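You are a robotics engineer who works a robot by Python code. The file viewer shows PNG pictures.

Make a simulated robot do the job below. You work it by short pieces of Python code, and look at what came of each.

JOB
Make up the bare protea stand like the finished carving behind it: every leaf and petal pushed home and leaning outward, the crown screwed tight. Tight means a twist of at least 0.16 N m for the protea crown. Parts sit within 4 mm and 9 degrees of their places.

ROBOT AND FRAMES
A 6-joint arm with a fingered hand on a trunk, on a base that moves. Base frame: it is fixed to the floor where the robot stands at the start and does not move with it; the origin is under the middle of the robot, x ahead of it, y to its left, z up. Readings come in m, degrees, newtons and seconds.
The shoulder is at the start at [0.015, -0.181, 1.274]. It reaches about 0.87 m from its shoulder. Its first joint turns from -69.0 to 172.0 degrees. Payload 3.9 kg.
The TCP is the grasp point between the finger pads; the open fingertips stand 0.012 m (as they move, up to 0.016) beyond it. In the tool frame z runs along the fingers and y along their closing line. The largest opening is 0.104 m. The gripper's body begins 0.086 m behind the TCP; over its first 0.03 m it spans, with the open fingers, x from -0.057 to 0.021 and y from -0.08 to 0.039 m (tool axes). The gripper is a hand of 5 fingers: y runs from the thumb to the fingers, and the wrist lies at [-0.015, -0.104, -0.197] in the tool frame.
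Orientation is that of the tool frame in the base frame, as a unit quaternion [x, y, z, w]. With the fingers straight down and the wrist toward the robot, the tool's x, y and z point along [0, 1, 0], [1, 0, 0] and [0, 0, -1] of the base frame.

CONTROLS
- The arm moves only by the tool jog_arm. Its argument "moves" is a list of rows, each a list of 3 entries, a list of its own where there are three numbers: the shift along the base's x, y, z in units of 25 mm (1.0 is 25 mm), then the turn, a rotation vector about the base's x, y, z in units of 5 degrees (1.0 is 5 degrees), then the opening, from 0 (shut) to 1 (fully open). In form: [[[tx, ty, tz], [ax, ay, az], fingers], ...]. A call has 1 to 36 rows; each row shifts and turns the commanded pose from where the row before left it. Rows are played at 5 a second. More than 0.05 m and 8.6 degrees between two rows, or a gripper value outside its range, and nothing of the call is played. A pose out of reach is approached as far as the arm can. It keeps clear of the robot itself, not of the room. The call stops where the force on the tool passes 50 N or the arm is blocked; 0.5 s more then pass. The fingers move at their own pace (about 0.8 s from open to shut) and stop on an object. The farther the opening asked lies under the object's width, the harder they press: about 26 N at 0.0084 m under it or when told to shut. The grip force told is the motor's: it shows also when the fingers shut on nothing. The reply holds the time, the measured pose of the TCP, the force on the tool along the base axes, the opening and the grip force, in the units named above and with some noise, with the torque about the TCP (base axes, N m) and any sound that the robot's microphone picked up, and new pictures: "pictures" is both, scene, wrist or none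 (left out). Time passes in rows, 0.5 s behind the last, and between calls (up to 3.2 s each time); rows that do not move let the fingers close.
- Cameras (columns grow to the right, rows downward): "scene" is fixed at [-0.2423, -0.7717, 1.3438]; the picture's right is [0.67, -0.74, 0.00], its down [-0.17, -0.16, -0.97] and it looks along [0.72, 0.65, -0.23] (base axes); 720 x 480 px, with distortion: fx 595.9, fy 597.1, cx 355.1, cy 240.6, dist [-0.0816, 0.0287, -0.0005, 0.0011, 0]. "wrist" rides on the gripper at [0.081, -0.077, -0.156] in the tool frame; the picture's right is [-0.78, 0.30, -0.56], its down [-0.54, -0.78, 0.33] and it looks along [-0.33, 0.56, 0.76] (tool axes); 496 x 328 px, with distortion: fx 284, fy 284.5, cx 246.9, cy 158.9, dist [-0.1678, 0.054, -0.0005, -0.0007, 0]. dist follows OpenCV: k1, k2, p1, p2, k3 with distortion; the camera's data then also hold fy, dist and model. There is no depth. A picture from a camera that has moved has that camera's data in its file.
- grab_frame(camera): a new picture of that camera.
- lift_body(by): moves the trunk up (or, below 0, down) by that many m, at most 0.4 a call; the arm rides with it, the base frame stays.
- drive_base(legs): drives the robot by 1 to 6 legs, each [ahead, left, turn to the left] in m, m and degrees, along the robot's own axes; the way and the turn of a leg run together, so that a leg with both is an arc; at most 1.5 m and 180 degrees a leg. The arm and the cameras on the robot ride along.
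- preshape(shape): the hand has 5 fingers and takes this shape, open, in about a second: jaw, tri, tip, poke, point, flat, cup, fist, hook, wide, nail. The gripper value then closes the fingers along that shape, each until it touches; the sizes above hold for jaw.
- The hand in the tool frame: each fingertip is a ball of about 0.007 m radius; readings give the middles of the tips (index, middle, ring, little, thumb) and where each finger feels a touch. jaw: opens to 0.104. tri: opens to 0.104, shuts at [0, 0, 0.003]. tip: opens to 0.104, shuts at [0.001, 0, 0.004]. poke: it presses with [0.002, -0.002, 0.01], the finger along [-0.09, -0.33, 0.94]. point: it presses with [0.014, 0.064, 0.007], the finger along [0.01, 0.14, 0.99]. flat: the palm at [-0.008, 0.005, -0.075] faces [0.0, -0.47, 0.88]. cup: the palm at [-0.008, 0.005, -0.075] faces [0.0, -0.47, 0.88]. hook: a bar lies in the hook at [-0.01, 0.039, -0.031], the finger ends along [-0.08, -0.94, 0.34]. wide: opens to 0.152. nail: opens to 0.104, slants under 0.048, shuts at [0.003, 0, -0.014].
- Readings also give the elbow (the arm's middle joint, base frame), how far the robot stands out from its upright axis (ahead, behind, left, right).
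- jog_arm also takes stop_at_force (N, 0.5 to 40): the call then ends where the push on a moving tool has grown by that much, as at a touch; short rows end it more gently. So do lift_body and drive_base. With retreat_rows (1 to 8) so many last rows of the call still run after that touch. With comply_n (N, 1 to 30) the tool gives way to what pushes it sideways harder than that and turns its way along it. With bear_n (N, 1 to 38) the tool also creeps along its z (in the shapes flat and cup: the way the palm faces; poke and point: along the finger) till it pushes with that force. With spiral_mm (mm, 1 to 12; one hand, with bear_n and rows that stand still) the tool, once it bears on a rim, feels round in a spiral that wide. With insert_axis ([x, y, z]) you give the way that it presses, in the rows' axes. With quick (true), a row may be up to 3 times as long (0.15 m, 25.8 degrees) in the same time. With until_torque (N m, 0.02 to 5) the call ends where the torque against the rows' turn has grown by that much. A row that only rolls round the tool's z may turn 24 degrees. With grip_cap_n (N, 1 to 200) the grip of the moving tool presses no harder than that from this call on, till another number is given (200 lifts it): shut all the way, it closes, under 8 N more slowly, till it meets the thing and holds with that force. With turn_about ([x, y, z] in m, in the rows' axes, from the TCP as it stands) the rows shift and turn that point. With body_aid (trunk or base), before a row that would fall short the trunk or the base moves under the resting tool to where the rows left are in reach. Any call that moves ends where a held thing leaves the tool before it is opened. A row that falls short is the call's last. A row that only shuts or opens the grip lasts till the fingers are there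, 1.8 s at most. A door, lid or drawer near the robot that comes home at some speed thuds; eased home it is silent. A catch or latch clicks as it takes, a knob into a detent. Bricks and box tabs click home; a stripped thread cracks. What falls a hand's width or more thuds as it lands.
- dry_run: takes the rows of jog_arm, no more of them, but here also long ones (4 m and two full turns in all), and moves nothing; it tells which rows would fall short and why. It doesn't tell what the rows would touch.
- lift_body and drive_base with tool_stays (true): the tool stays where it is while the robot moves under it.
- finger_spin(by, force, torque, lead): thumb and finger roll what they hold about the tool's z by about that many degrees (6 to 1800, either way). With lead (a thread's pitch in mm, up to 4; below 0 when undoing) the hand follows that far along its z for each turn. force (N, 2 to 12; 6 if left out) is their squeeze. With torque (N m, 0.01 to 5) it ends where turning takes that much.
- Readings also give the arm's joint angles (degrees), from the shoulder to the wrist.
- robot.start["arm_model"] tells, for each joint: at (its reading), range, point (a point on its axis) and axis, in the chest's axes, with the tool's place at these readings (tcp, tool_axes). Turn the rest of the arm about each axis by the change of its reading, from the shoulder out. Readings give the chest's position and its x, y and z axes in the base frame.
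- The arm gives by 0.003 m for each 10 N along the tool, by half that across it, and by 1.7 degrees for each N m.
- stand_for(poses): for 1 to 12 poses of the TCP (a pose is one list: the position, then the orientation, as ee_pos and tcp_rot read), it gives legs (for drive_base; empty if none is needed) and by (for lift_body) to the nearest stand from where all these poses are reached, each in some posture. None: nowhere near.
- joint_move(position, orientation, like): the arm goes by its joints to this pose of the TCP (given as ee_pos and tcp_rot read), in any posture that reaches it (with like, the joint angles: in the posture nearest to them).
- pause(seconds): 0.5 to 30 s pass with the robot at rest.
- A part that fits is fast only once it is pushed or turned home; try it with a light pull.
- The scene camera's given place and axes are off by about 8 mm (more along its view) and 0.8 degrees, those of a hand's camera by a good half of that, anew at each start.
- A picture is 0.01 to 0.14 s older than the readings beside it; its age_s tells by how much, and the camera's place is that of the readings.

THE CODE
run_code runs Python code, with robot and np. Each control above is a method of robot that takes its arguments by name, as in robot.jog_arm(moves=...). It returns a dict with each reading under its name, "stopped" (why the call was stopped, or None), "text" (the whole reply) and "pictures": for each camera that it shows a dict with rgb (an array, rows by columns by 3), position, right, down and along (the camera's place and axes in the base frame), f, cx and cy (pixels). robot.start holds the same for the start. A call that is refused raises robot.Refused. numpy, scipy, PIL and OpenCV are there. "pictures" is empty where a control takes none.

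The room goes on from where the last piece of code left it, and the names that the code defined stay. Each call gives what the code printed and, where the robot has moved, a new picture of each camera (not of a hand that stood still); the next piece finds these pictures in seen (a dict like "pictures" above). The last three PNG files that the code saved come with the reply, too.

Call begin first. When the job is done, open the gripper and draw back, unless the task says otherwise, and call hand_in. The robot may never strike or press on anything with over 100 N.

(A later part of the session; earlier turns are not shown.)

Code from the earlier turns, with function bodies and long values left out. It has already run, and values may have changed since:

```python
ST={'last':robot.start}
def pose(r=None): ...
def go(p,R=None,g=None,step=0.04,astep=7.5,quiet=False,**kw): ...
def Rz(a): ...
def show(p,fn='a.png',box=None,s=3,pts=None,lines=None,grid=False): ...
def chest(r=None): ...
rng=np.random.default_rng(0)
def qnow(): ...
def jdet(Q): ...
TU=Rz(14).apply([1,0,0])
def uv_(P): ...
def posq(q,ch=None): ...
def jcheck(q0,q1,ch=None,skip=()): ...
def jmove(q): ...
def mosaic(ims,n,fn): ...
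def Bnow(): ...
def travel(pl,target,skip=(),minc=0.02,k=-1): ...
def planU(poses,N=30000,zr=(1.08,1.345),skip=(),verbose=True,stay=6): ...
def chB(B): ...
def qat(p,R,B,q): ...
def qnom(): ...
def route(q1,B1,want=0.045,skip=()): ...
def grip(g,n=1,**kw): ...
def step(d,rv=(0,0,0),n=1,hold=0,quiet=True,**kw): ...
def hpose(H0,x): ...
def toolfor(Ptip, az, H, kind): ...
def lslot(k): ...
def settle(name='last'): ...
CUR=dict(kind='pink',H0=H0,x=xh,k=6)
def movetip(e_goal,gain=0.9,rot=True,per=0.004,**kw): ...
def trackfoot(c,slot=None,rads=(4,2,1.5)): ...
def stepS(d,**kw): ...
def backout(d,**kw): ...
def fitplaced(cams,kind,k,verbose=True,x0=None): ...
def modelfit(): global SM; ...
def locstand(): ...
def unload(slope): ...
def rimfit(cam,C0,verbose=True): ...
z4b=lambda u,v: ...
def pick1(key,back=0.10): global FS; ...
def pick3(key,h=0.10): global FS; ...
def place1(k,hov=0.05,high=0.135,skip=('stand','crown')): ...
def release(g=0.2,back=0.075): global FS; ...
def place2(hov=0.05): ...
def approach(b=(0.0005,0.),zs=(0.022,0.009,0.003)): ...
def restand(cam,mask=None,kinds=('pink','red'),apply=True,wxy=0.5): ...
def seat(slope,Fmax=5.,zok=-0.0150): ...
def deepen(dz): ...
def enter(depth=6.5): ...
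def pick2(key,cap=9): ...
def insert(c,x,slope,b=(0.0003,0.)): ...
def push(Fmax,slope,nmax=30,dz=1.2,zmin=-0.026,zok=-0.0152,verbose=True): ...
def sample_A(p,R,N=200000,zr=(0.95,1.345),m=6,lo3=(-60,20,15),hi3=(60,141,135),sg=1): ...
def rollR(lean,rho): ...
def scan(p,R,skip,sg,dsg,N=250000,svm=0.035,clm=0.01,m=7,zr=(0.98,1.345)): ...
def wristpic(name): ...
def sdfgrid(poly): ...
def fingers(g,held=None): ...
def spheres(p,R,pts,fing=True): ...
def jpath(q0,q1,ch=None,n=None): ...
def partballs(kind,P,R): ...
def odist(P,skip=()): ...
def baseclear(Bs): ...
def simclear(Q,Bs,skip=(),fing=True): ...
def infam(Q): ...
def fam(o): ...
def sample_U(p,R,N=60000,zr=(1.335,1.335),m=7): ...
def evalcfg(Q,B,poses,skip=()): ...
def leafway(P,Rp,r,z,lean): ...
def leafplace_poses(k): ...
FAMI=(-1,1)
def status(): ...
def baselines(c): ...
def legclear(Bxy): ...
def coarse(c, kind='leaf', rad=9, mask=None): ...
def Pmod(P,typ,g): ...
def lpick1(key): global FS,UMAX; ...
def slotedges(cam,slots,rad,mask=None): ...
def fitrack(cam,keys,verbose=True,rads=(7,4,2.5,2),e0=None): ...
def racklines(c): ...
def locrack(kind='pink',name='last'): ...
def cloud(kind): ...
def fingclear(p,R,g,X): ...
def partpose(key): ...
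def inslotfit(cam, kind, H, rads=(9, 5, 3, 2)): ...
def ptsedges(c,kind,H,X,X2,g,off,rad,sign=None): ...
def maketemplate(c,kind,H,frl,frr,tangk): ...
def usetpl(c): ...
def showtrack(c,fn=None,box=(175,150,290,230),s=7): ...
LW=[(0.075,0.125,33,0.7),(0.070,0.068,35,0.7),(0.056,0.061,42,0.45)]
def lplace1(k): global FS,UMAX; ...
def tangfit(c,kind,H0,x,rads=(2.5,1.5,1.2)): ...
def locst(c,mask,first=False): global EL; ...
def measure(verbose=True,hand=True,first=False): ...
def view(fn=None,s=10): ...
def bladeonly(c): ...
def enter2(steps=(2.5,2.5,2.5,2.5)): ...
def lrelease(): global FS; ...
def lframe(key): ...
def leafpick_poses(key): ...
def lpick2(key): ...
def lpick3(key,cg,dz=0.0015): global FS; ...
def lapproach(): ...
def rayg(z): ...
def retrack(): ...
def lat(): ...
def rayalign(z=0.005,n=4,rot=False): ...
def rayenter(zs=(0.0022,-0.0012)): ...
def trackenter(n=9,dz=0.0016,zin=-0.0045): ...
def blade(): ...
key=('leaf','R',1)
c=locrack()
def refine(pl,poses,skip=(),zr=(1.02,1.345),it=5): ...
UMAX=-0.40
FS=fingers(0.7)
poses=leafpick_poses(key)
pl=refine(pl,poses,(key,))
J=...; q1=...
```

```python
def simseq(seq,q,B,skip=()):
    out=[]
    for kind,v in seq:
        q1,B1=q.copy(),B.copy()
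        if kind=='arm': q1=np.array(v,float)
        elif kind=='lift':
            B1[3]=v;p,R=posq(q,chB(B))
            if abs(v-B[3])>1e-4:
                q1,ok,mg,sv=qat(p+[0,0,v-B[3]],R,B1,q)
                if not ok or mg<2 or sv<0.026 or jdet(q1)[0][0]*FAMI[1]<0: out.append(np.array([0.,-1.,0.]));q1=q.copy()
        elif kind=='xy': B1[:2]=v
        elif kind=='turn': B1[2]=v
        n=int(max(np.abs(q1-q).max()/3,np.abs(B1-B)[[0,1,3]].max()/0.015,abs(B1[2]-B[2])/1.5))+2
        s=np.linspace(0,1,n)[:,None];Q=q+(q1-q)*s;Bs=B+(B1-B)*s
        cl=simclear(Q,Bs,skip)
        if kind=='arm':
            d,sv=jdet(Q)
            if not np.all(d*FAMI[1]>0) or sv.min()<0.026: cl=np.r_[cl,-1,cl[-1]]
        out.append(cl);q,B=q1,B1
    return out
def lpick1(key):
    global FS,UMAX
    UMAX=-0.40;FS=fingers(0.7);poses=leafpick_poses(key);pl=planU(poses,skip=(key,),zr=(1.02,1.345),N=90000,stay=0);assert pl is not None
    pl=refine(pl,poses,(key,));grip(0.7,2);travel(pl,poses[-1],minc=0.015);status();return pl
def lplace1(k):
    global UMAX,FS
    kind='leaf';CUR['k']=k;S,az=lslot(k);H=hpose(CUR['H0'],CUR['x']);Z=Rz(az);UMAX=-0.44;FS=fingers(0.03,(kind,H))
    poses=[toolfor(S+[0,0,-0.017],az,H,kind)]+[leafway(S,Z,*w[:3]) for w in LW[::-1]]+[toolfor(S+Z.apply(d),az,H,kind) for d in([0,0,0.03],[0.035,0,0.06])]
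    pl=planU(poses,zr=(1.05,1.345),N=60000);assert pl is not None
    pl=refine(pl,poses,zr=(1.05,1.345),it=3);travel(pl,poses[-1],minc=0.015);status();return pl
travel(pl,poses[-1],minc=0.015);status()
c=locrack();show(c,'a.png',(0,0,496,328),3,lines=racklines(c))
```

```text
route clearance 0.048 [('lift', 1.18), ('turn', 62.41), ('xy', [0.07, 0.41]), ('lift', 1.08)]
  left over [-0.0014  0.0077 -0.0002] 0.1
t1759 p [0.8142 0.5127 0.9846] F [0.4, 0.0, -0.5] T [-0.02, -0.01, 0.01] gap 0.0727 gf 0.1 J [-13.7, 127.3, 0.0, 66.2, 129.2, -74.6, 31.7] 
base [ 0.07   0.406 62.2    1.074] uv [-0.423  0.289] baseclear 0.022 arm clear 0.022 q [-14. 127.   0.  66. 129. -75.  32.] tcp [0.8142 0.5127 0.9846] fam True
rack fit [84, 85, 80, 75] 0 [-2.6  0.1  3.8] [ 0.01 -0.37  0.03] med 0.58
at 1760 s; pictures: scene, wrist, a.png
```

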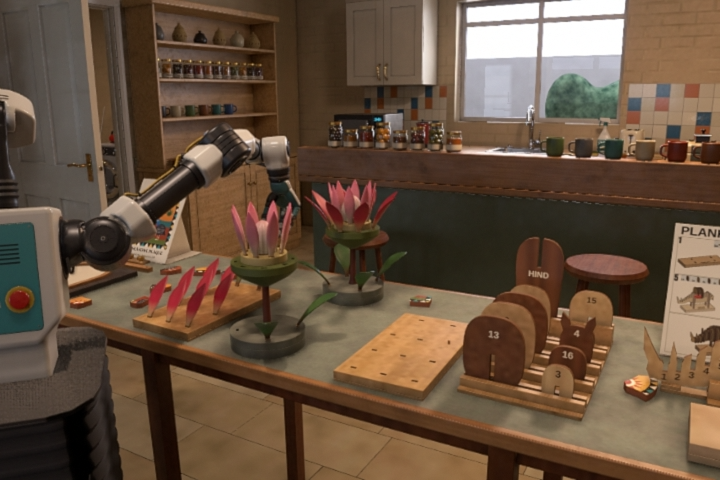

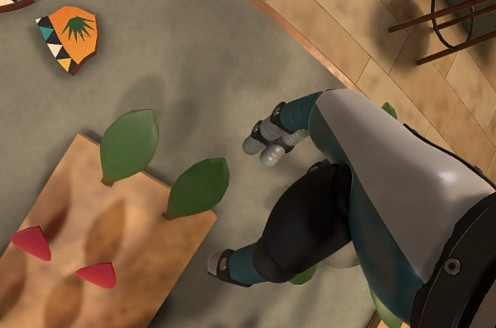

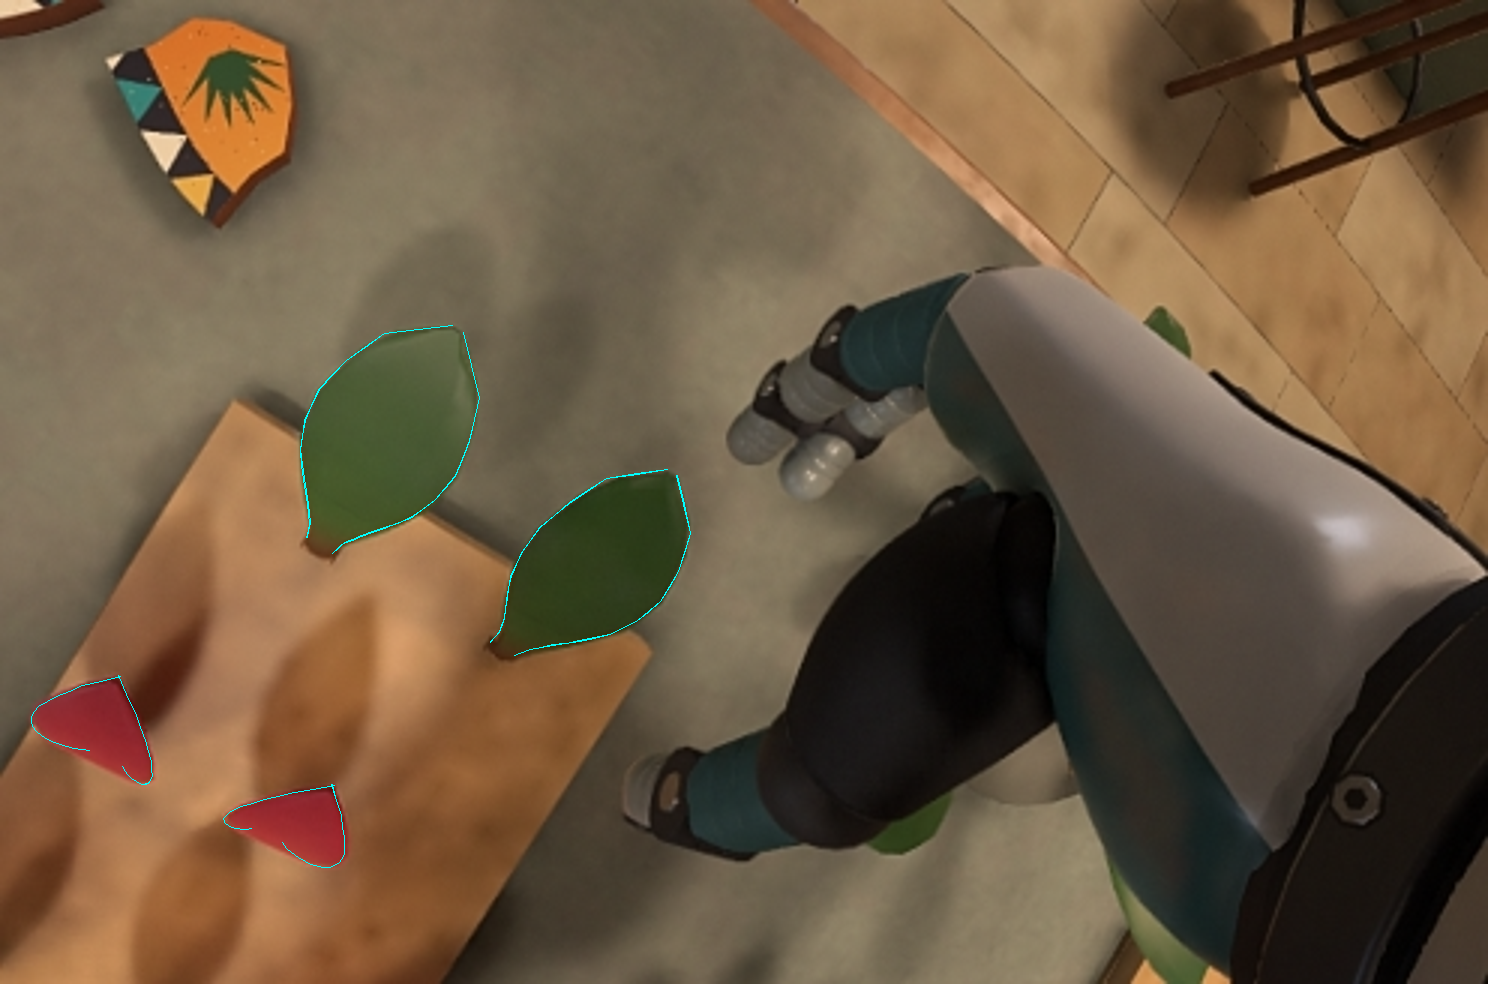

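```python
cg=lpick2(key);status()
```

```text
rack fit [83, 85, 81, 75] 0 [-2.5  0.1  3.8] [ 0.01 -0.37  0.03] med 0.58
rack fit [31, 65, 79, 76] 0 [-2.7 -0.7  3.7] [ 0.02 -0.49  0.05] med 0.67
rack fit [78, 73] 0 [ 0.1 -0.7  2.8] [-0.02 -0.15  0.01] med 0.59
rack fit [8, 12, 80, 64] 0 [-2.5 -0.9  2.7] [ 0.   -0.63  0.02] med 0.63
rack fit [10, 27, 82, 53] 0 [-2.   0.4  3.3] [-0.01 -0.5   0.04] med 0.68
   err mm [-0.5 -0.9  0. ] deg [-0.2 -0.2 -0.1]
[0.16, 0.12, -0.09] None
base [ 0.07   0.406 62.2    1.075] uv [-0.423  0.289] baseclear 0.022 arm clear 0.022 q [-40. 130.   0.  50. 153. -79.  18.] tcp [0.7897 0.5088 0.8782] fam True
at 1769 s; pictures: scene, wrist, a.png
```

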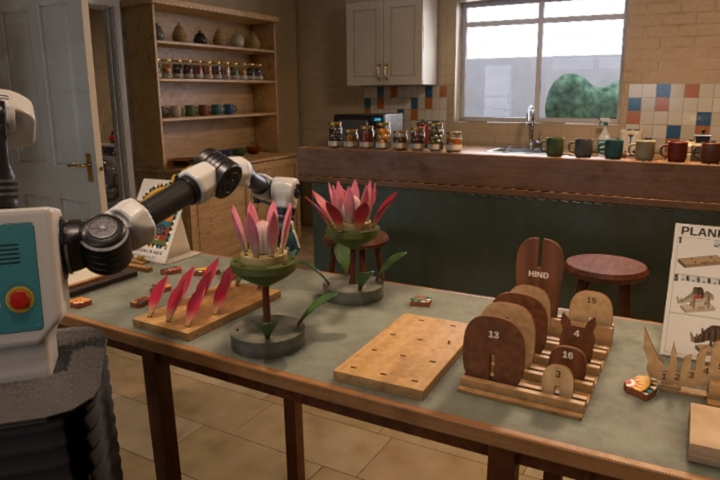

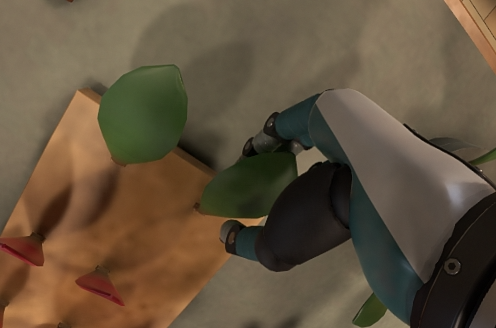

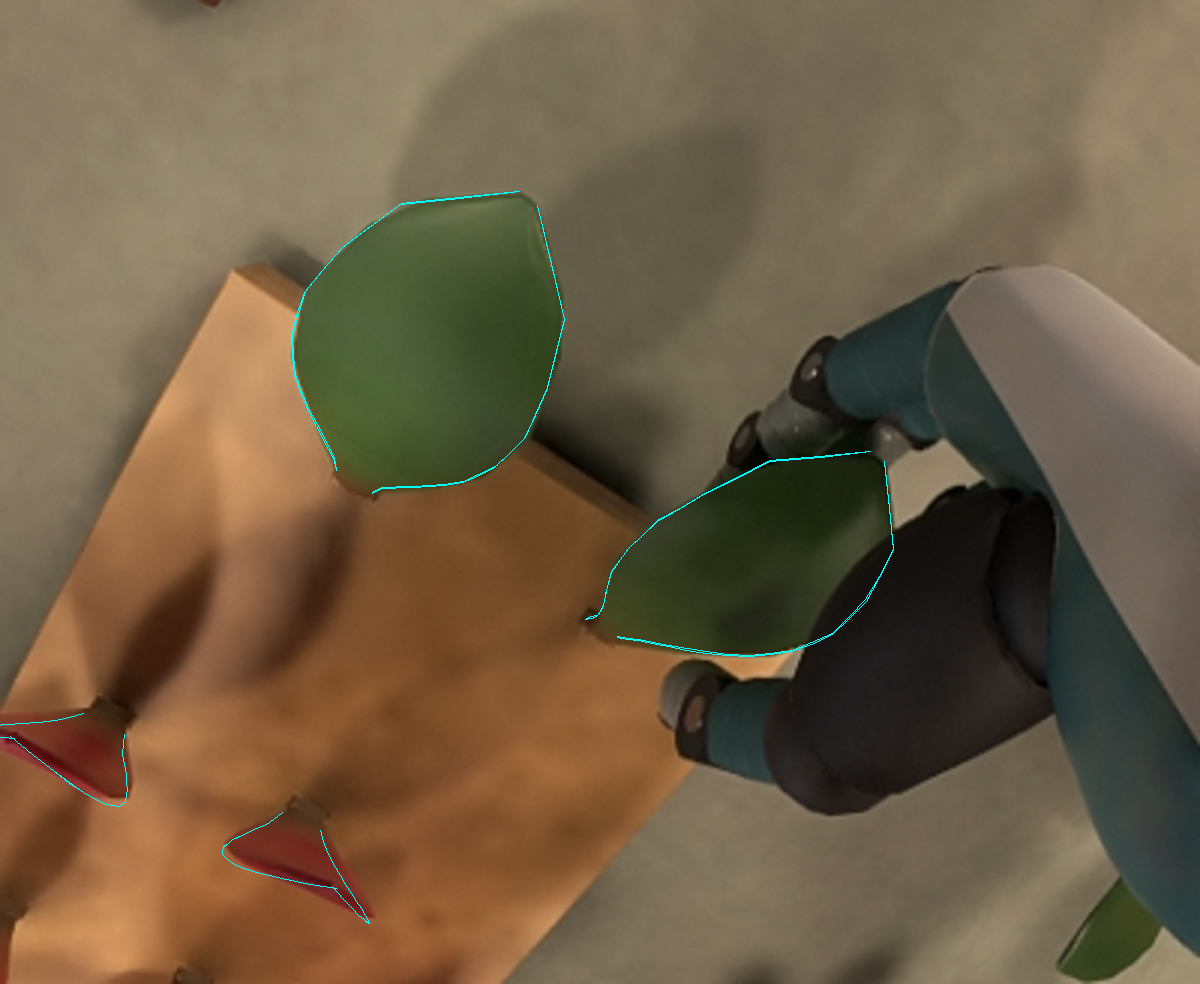

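```python
def lapproach():
    c=settle('high');x,d,q=trackfoot(c,rads=(6,3,2,1.5));CUR['x']=x;x=tangfit(c,CUR['kind'],CUR['H0'],x);CUR['x']=x;print(x.round(1),round(q,2),CUR['nt']);i0=showtrack(c)
    assert q>0.35
    measure(first=True);r=movetip([0.004,0,0.035],stop_at_force=2,per=0.006);assert not r['stopped'];measure()
    r=movetip([0.003,0.002,0.015],stop_at_force=2);assert not r['stopped'];measure()
    ok=rayalign(0.0055);mosaic([i0,view(s=12)],2,'a.png');return ok
lpick3(key,cg,dz=0.0019);pl=lplace1(0)
if lapproach(): print(rayenter())
```

```text
gap 0.0047 F [-0.44, -0.09, -0.16] [[0.0073, 0.005, 0.0032], [-0.0085, 0.0023, 0.0031], None, None, [-0.0001, -0.0042, 0.0027]]
in slot [-0.1 -1.2 -0.3 -0.1  0.1  0.1] 32 med 0.29
  deepen [-0.6  0.8  1.9]
tip [ 2.3 18.9 84.5]
[-1.7  1.4 -0.2 -0.6 -0.5  0.2] [-0.3 -2. ] 0.88 [ 7 27  0  8]
  sc34 [-46. 121.   0.  61. 133. -64. -38.] [-0.06  0.63 39.61  1.17] m20 sv0.028 cl0.045
  refined [-33. 120.   0.  77. 122. -66. -28.] [-0.02   0.634 34.075  1.145] [-0.455  0.532] m18 sv0.034 cl0.038
route clearance 0.033 [('lift', 1.15), ('xy', [-0.02, 0.63]), ('turn', 34.07), ('lift', 1.15)]
  left over [ 0.0045  0.0041 -0.0004] 0.6
t1790 p [0.6463 0.3406 0.9727] F [0.1, 0.0, 0.3] T [0.03, -0.03, -0.01] gap 0.0027 gf 8.7 J [-38.9, 134.1, 0.0, 62.8, 138.9, -73.2, -36.8] 
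base [-0.02   0.637 33.4    1.144] uv [-0.454  0.535] baseclear 0.071 arm clear 0.055 q [-39. 134.   0.  63. 139. -73. -37.] tcp [0.6463 0.3406 0.9727] fam True
[-2.6 -1.3  0.1  0.2 -0.6  0.3] 0.75 13
  coarse [ 3.5 -3. ] 1.61
 tip(r,t,z) [35.1 -3.2 60.9] rot [-2.  -0.9  1.6] F [ 0.3 -0.7 -0.2] | [-0.8  0.1] 0.75 [ 6 24  0  6] 14 | stand (48, 50) [-3.3 -2.3  2.8]
 tip(r,t,z) [ 8.6 -0.  35. ] rot [ 1.2 -0.1 -1.1] F [-0.1 -0.2 -0.4] | [-1.   0.1] 0.65 [ 8 19  0  4] 13 | stand (42, 45) [-0.8 -1.   2.9]
 tip(r,t,z) [ 2.8  2.7 15.2] rot [ 0.3 -0.1  0.4] F [-0.1  0.3 -0.5] | [-0.6 -0.3] 0.65 [ 7 20  0  4] 13 | stand (45, 50) [-1.7 -0.9  2.9]
 tip(r,t,z) [2.6 1.1 5. ] rot [ 0.1 -0.3  0.5] F [ 0.1  0.1 -0.2] | [-0.5 -0.1] 0.69 [ 8 22  0  3] 12 | stand (47, 51) [-0.9 -1.6  2.9]
   [1.  1.2 1.9] F [-0.1  0.4 -0.5] moved in hand [-0.2  2.   0.3] 0.66 
   [-0.8 -0.1  0.5] F [ 0.6 -0.3  0.8] moved in hand [-0.7  2.4  0.7] 0.74 stopped in row 4
False
at 1802 s; pictures: scene, wrist, a.png, b.png
```

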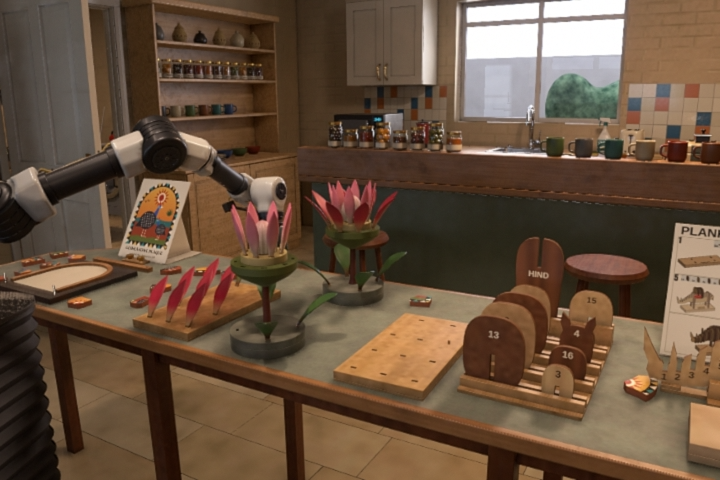

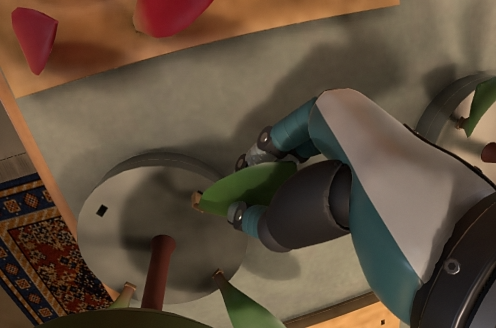

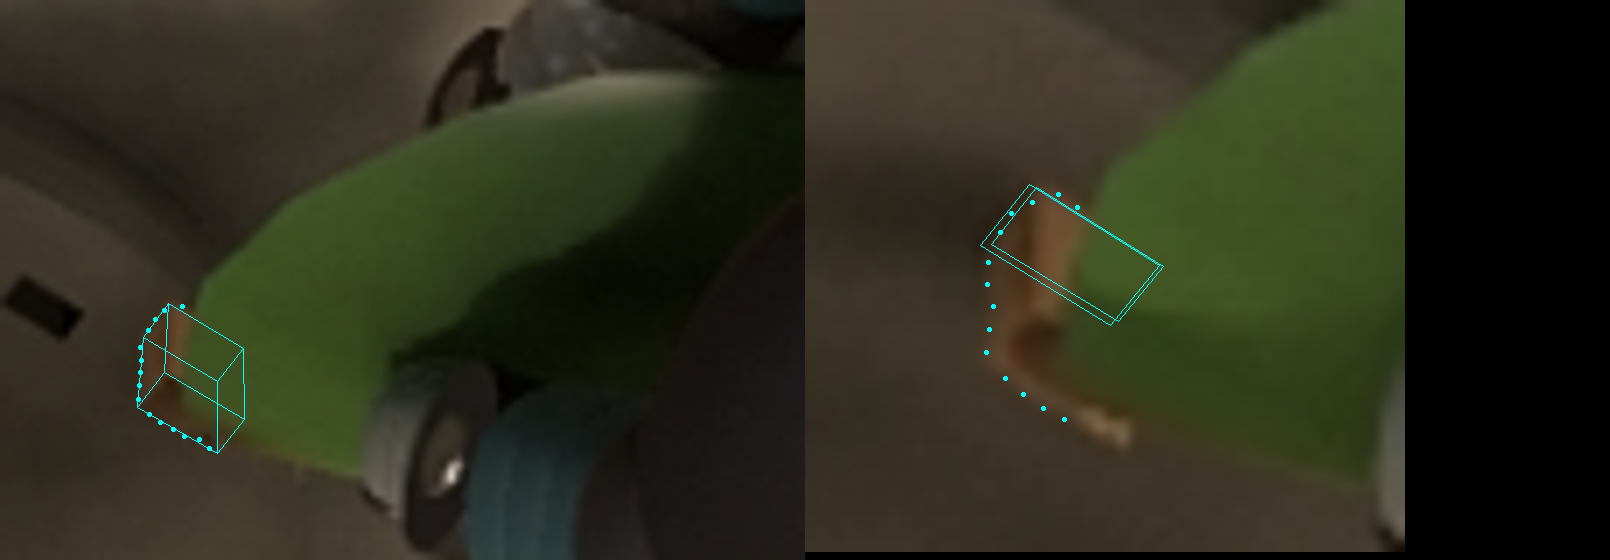

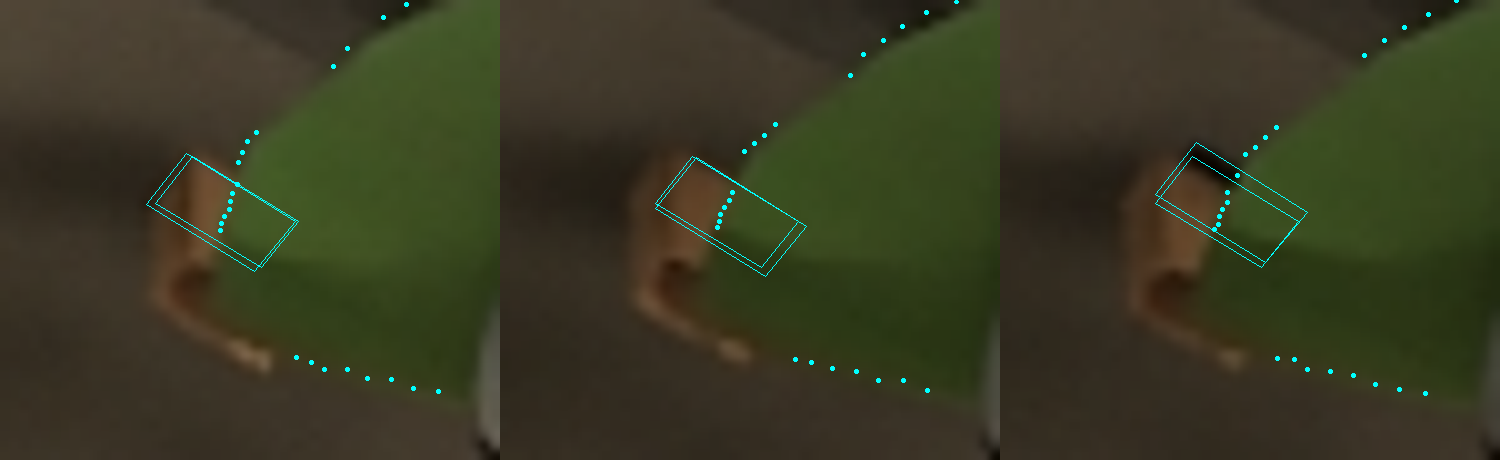

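```python
def tryenter(n=5,zh=0.002):
    ims=[]
    for t in range(n):
        if CUR['e'][2]<zh-0.0005: stepS([0,0,(zh+0.0006-CUR['e'][2])*1000],per=0.002);retrack();measure()
        for i in range(4):
            if np.abs(lat()).max()<0.00065 and CUR['e'][2]<zh+0.0015: break
            r=movetip(rayg(zh),gain=0.85,rot=False,per=0.002,stop_at_force=1.8);measure()
            if r['stopped']: break
        ims.append(view());l=CUR['e'][:2]*1000
        r=stepS([-0.6*l[0],-0.6*l[1],-CUR['e'][2]*1000-3.0],stop_at_force=1.8);measure(hand=False);ims.append(view());print('  try',t,(r['stopped'] or '')[:16])
        if not r['stopped'] or CUR['e'][2]<-0.002:
            r=stepS([0,0,-CUR['e'][2]*1000-7.0],stop_at_force=2.2);measure(hand=False);ims.append(view())
            if CUR['e'][2]<-0.005: mosaic(ims[-6:],3,'b.png');return True
    mosaic(ims[-6:],3,'b.png');return False
print(tryenter(3))
```

```text
retrack [-2.7  2.4  0.1 -0.4 -0.2  0. ] 0.6 13
 tip(r,t,z) [0.2 3.1 2.9] rot [ 1.7  0.1 -1.1] F [-0.   0.1 -0.4] | [-0.8  0.1] 0.60 [ 8 18  0  3] 14 | stand (46, 49) [-0.8 -1.   2. ]
 tip(r,t,z) [0.3 0.3 1.4] rot [ 1.2 -0.  -0.7] F [ 0.1 -0.1 -0.3] | [-1.2 -0.2] 0.60 [ 7 20  0  2] 15 | stand (47, 49) [-1.2 -0.7  1.8]
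 tip(r,t,z) [ 0.6  0.2 -2. ] rot [ 1.1 -0.  -0.6] F [ 0.   0.3 -0.1] | [0. 0.] 1.00 [ 7 20  0  2] 15 | stand (47, 51) [-0.7 -0.1  1.7]
  try 0 
 tip(r,t,z) [ 0.  -0.3 -7. ] rot [ 1.2  0.  -0.7] F [-0.3  0.4 -0.2] | [0. 0.] 1.00 [ 7 20  0  2] 15 | stand (46, 50) [-1.  -1.4  2.1]
True
at 1809 s; pictures: scene, wrist, b.png
```

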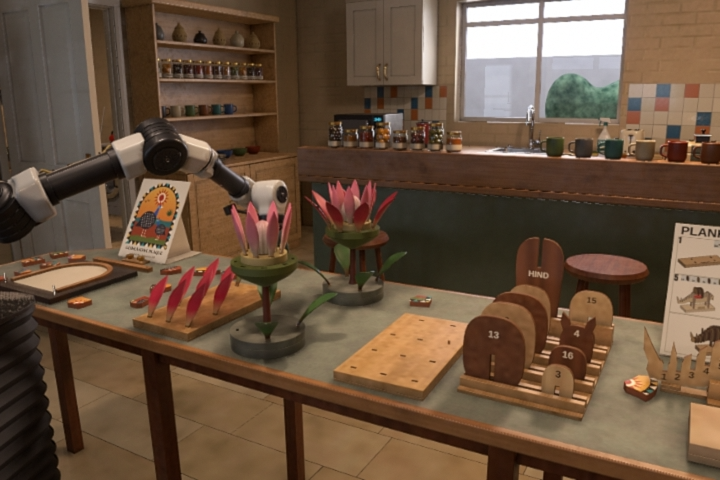

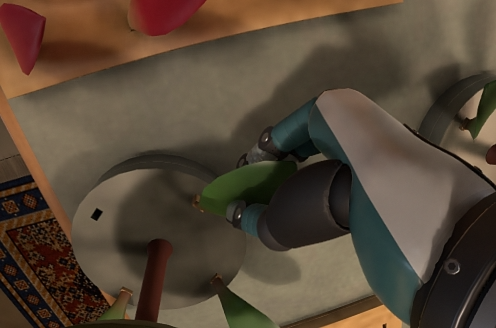

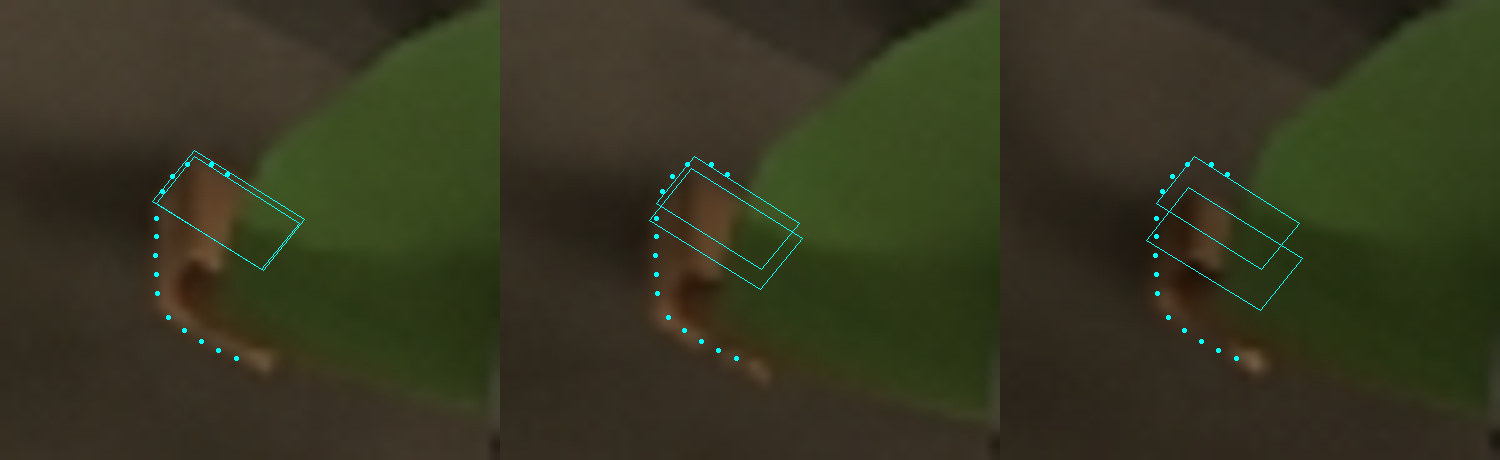

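```python
assert seat(0.65,Fmax=4.5);view('b.png');assert lrelease();step([0,0,0.03],n=2)
key=('leaf','R',0);pl=lpick1(key);cg=lpick2(key);status()
```

```text
[[ -0.2  -0.3   0.1   0.2  -0.6  -0.5   0.1   0.4   0.5   1. ]
 [  0.   -0.3  -0.3  -0.7  -0.2  -0.1   0.3   0.2   0.7  -0. ]
 [ -8.9 -10.1 -11.3 -12.7 -14.2 -14.5 -15.7 -16.3 -16.8 -17.5]
 [ -0.4   0.1  -0.   -0.4   0.4   0.2  -0.    1.1   2.4   4.1]
 [  0.6   0.2   0.1   0.1   0.1   0.1  -0.    0.4  -0.3  -0.1]
 [ -0.1  -0.   -0.1  -0.4  -0.3  -0.2   0.4   2.4   4.4   5.6]]
  seat F 5.6 z -17.5
leaf 0 offset mm/deg [ 0.1  0.5  3.3  1.3  3.7 -1. ] [76, 84, 84] med 0.33
  sc35 [-27. 124.   0.  52. 142. -84.  27.] [ 0.06  0.39 71.61  1.03] m21 sv0.035 cl0.045
  refined [-31. 126.   0.  57. 145. -80.  30.] [ 0.072  0.374 70.635  1.049] [-0.428  0.257] m19 sv0.041 cl0.035
route clearance 0.044 [('lift', 1.21), ('turn', 70.64), ('xy', [0.07, 0.37]), ('lift', 1.05)]
Traceback (most recent call last):
  File "code172", line 25, in lpick1
    pl=refine(pl,poses,(key,));grip(0.7,2);travel(pl,poses[-1],minc=0.015);status();return pl
                                           ~~~~~~^^^^^^^^^^^^^^^^^^^^^^^^^
  File "code29", line 77, in travel
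    runseq(seq,skip)
    ~~~~~~^^^^^^^^^^
  File "code33", line 84, in runseq
    r=jjog(q if ok else np.array(v,float),tg,skip=skip,quiet=True,mincl=0.0)
  File "code33", line 68, in jjog
    assert J['same'],'branch change'
           ~^^^^^^^^
AssertionError: branch change
at 1844 s; pictures: scene, wrist, a.png, b.png, c.png
```

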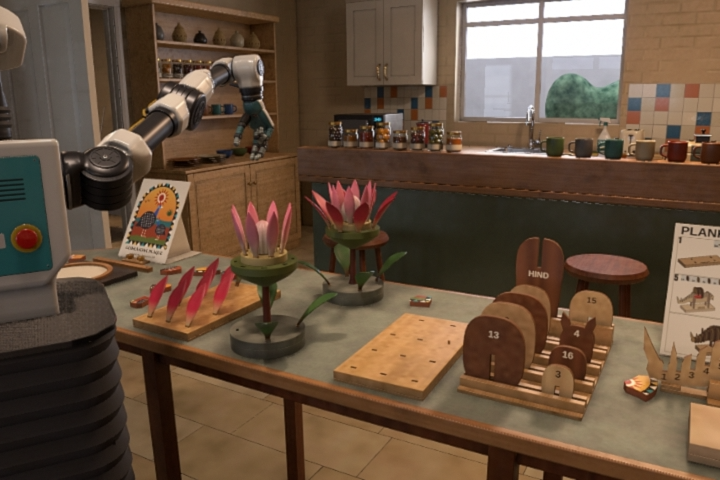

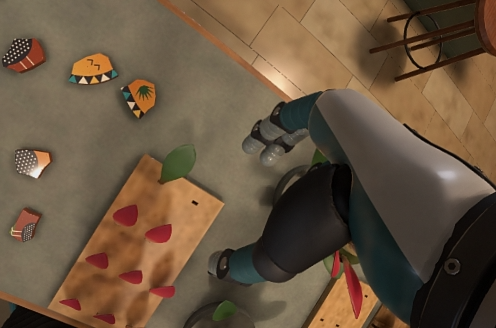

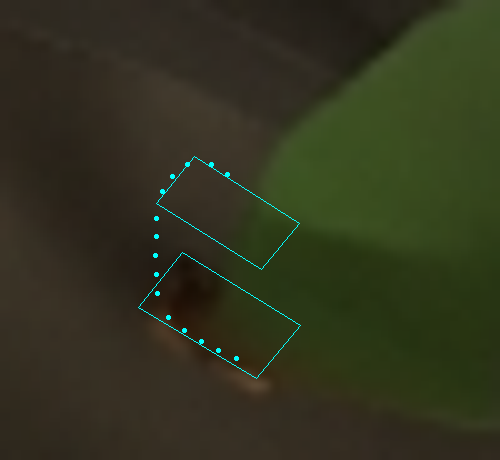

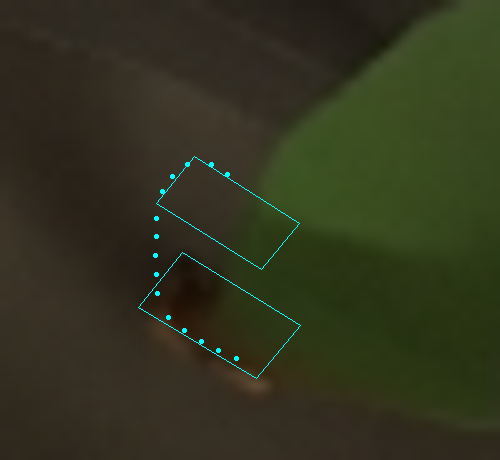

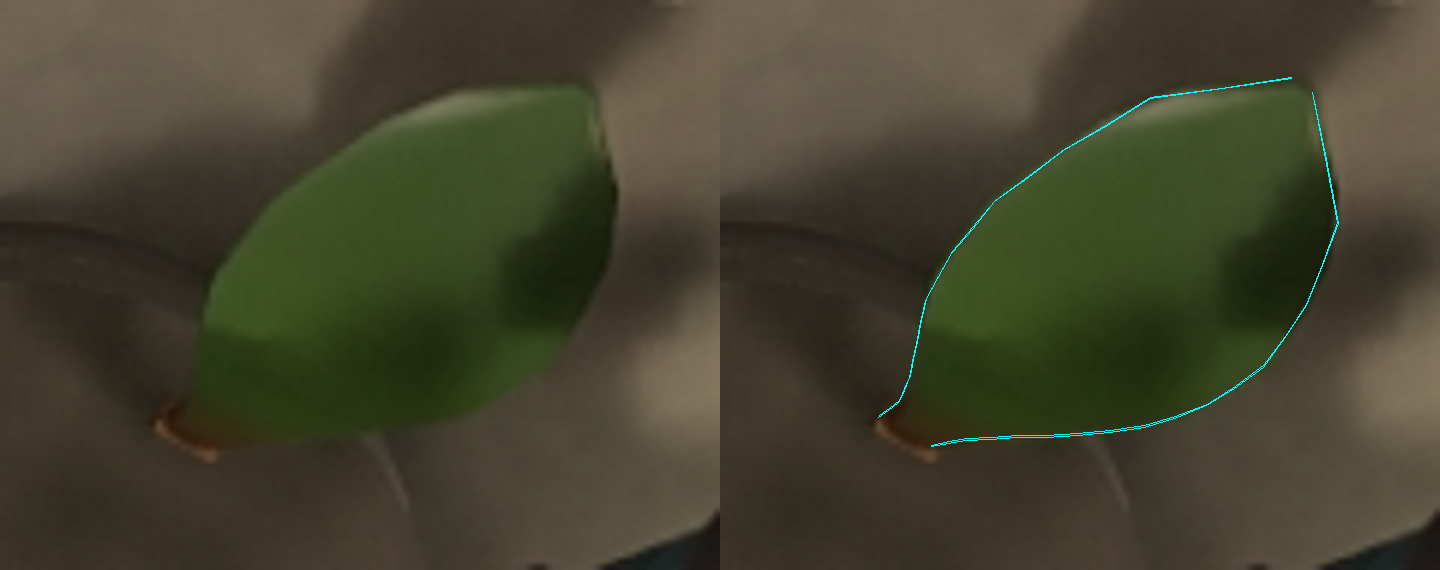

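```python
print(ST['last']['joint angles']);q1=np.array([-15,128,0,62,135,-88,30.]);J=jcheck(qnow(),q1,chest());print(J['cl'].min().round(3),J['p'][[0,-1]].round(3).tolist());assert J['cl'].min()>0.035
jmove(q1);status()
def lpick1(key):
    global FS,UMAX
    UMAX=-0.40;FS=fingers(0.7);poses=leafpick_poses(key);poses.append((poses[-1][0]-0.09*TU+[0,0,0.04],poses[-1][1]));pl=planU(poses,skip=(key,),zr=(1.02,1.345),N=90000,stay=0);assert pl is not None
    pl=refine(pl,poses,(key,));grip(0.7,2);travel(pl,poses[-1],minc=0.015);r=go(*poses[-2],step=0.015,stop_at_force=3);assert not r['stopped'];status();return pl
pl=lpick1(key);cg=lpick2(key);status()
```

```text
[-50.2, 141.8, 0.0, 16.6, 155.1, -96.0, 20.3]
0.126 [[0.796, 0.596, 1.204], [0.752, 0.531, 1.181]]
t1846 p [0.7519 0.5302 1.1804] F [0.7, 0.4, -0.5] T [-0.03, 0.02, 0.0] gap 0.0733 gf 0.0 J [-15.2, 128.0, 0.0, 62.7, 134.8, -87.4, 30.7] 
base [ 0.071  0.371 71.2    1.208] uv [-0.43   0.255] baseclear 0.061 arm clear 0.061 q [-15. 128.   0.  63. 135. -87.  31.] tcp [0.7519 0.5302 1.1804] fam True
  sc27 [-38. 134.   0.  56. 153. -76.  26.] [ 0.08  0.39 65.54  1.06] m11 sv0.047 cl0.017
  refined [-35. 134.   0.  61. 152. -75.  31.] [ 0.096  0.358 67.269  1.06 ] [-0.409  0.236] m12 sv0.052 cl0.012
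route clearance 0.048 [('lift', 1.21), ('turn', 67.27), ('xy', [0.1, 0.36]), ('lift', 1.06)]
  left over [ 0.0058  0.0037 -0.0019] 0.6
t1854 p [0.7107 0.5704 1.0259] F [-0.1, 0.5, -1.0] T [0.0, 0.01, 0.0] gap 0.0734 gf 0.2 J [6.2, 133.0, 0.0, 93.3, 126.4, -77.5, 58.1] 
t1858 p [0.7956 0.5923 0.9856] F [0.0, 0.5, 0.6] T [0.01, 0.06, 0.0] gap 0.0734 gf 0.0 J [-16.1, 136.9, 0.0, 68.0, 137.5, -72.7, 41.0] 
base [ 0.092  0.353 66.9    1.057] uv [-0.414  0.232] baseclear 0.016 arm clear 0.016 q [-16. 137.   0.  68. 138. -73.  41.] tcp [0.7956 0.5923 0.9856] fam True
rack fit [85, 63, 76] 12 [-2.7  0.1  5.6] [-0.   -0.57  0.18] med 0.50
rack fit [57, 75] 0 [-0.2 -0.6  4. ] [ 0.02 -0.02  0.05] med 0.53
rack fit [65] 0 [-1.1 -1.5  1.8] [-0.01  0.    0.01] med 0.30
rack fit [15, 53] 0 [-0.7 -2.1  1.1] [-0.   -0.01 -0.01] med 0.30
rack fit [18, 42] 0 [-0.3 -2.3  0.8] [0.   0.   0.02] med 0.36
   err mm [ 0.6 -0.6  0.5] deg [-0.2  0.3  0.1]
[0.01, 0.18, -0.21] None
base [ 0.092  0.353 66.9    1.057] uv [-0.414  0.232] baseclear 0.016 arm clear 0.016 q [-36. 137.   0.  57. 155. -76.  30.] tcp [0.7719 0.5881 0.8816] fam True
at 1868 s; pictures: scene, wrist, a.png
```

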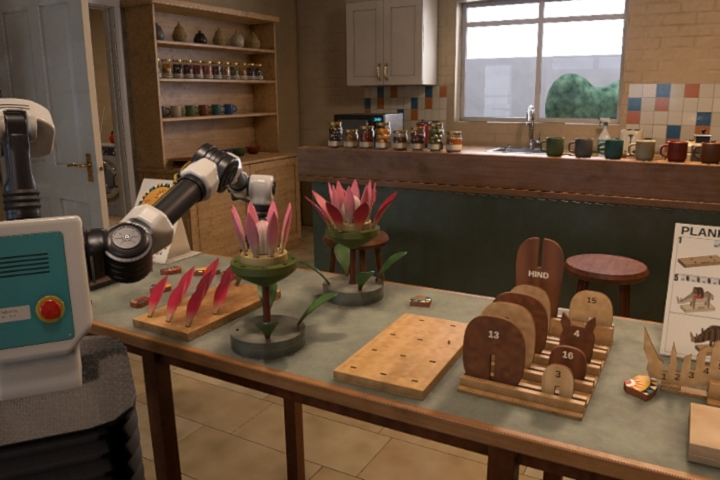

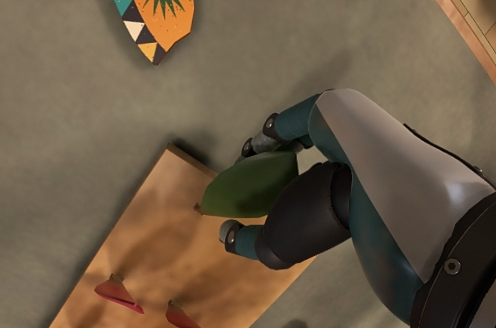

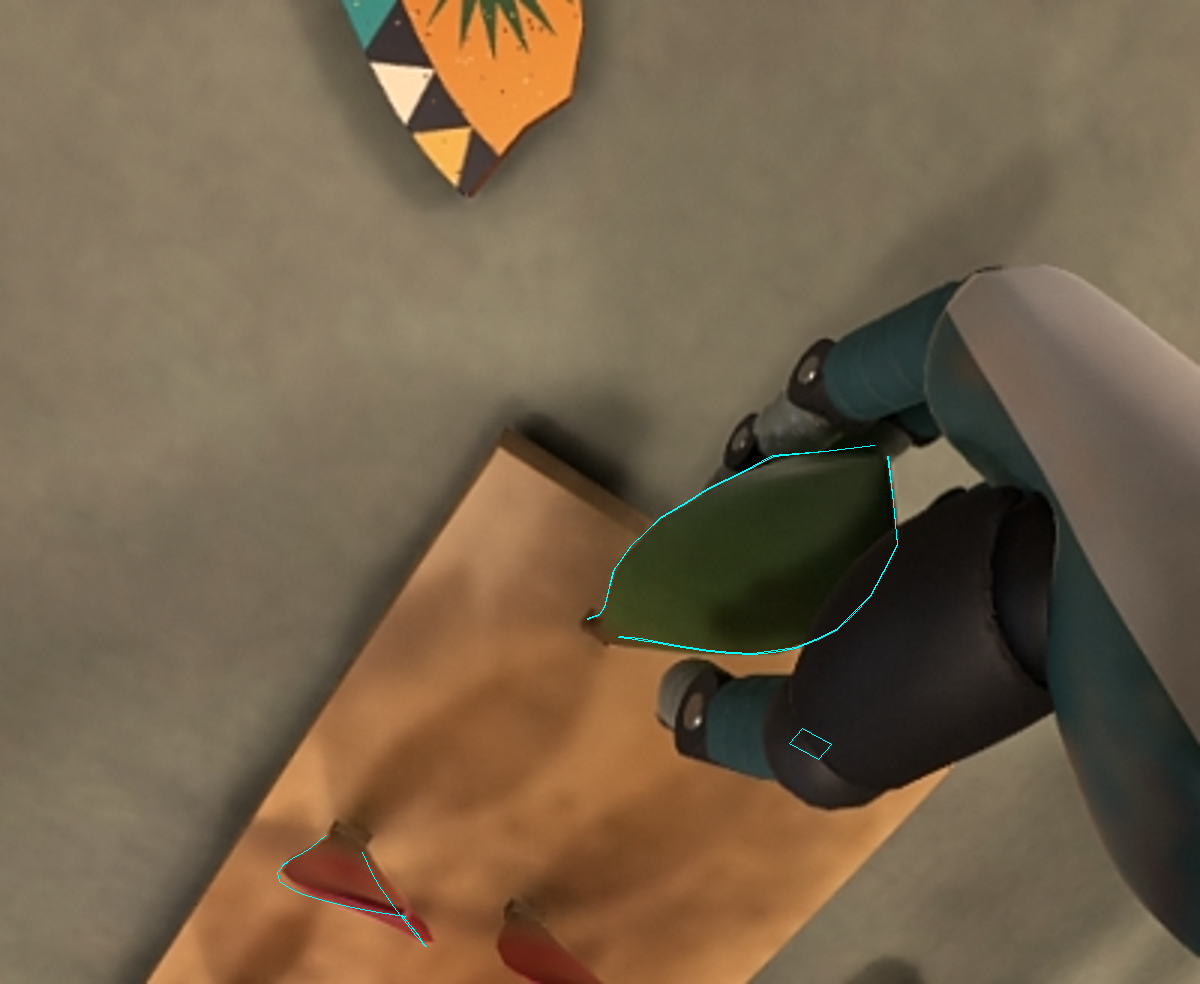

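```python
lpick3(key,cg,dz=0.0019)
p,R=pose();print(qat(p+[0,0,0.07],R,Bnow(),qnom())[1:]);r=step([0,0,0.07]-0.005*TU,n=7,stop_at_force=3);assert not r['stopped']
r=step([0,0,0.02]-0.08*TU,n=8,stop_at_force=3);assert not r['stopped'];status()
pl=lplace1(1)
def lapproach():
    c=settle('high');x,d,q=trackfoot(c,rads=(6,3,2,1.5));CUR['x']=x;x=tangfit(c,CUR['kind'],CUR['H0'],x);CUR['x']=x;print(x.round(1),round(q,2),CUR['nt']);i0=showtrack(c)
    assert q>0.35
    measure(first=True);r=movetip([0.004,0,0.035],stop_at_force=2,per=0.006);assert not r['stopped'];measure()
    r=movetip([0.002,0.001,0.015],stop_at_force=2);assert not r['stopped'];measure()
    r=movetip(rayg(0.005),rot=False,stop_at_force=2);assert not r['stopped'];measure();mosaic([i0,view(s=12)],2,'a.png')
lapproach();c=CUR['c'];show(c,'c.png',(40,130,280,328),4,pts=c['dbg'][1])
```

```text
gap 0.0035 F [-0.09, 0.05, -0.05] [[0.0078, 0.0015, 0.0039], [-0.008, 0.0032, 0.0036], None, None, [0.0001, -0.0041, 0.0026]]
in slot [ 1.4 -3.5  0.2 -0.1 -0.   0.1] 34 med 0.29
  deepen [-0.6  0.8  1.9]
tip [ 2.3 18.8 83.3]
[-0.3 -0.5 -0.4 -0.6  0.1 -0.1] [1.3 0.1] 0.6 [ 7 22  0  0]
(np.True_, np.float64(7.807382639073808), np.float64(0.0559498615531563))
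base [ 0.092  0.353 66.9    1.057] uv [-0.414  0.232] baseclear 0.016 arm clear 0.016 q [  2. 136.   0.  86. 143. -87.  51.] tcp [0.6713 0.5609 1.0314] fam True
  sc38 [-12. 114.   0.  96. 100. -69. -67.] [-0.27  0.23 61.86  1.09] m24 sv0.045 cl0.042
  refined [-13. 120.   0.  98. 105. -65. -73.] [-0.277  0.292 54.33   1.083] [-0.787  0.262] m18 sv0.053 cl0.042
route clearance 0.046 [('lift', 1.08), ('xy', [-0.28, 0.29]), ('turn', 54.33), ('lift', 1.08)]
  left over [-0.0009 -0.0028  0.0011] 0.9
t1896 p [0.4327 0.3251 0.9703] F [-0.7, 0.0, 0.0] T [0.03, -0.01, -0.01] gap 0.0033 gf 8.9 J [-7.1, 131.5, 0.0, 97.7, 117.6, -68.5, -74.1] 
base [-0.276  0.288 55.     1.08 ] uv [-0.788  0.258] baseclear 0.383 arm clear 0.100 q [ -7. 132.   0.  98. 118. -68. -74.] tcp [0.4327 0.3251 0.9703] fam True
[-3.5 -0.4 -0.2 -0.3 -0.   0. ] 0.79 13
  coarse [ 0.5 -2.5] 0.86
 tip(r,t,z) [39.4  0.8 59.7] rot [-0.  -3.  -0.3] F [-0.1  0.2 -0.3] | [0.3 1. ] 0.83 [ 7 25  0  8] 12 | stand (41, 45) [ 2.2 -1.   2. ]
 tip(r,t,z) [ 7.1  0.9 34.1] rot [0.6 0.4 0.1] F [0.2 0.3 0.1] | [0.1 0.3] 0.79 [ 8 22  0  8] 12 | stand (42, 46) [1.9 0.1 3. ]
 tip(r,t,z) [ 2.9  1.  16.5] rot [0.2 0.4 0. ] F [ 0.  -0.2 -0.3] | [ 2.6 -2.7] 0.58 [ 7 17  0  4] 8 | stand (35, 38) [ 1.9 -1.2  3. ]
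 tip(r,t,z) [3.8 1.8 5.1] rot [ 0.7 -0.  -0.2] F [-0.1 -0.1 -0.2] | [1.  0.7] 0.62 [ 8 20  0  2] 9 | stand (35, 37) [ 1.7 -2.   2.5]
at 1903 s; pictures: scene, wrist, b.png, a.png, c.png
```

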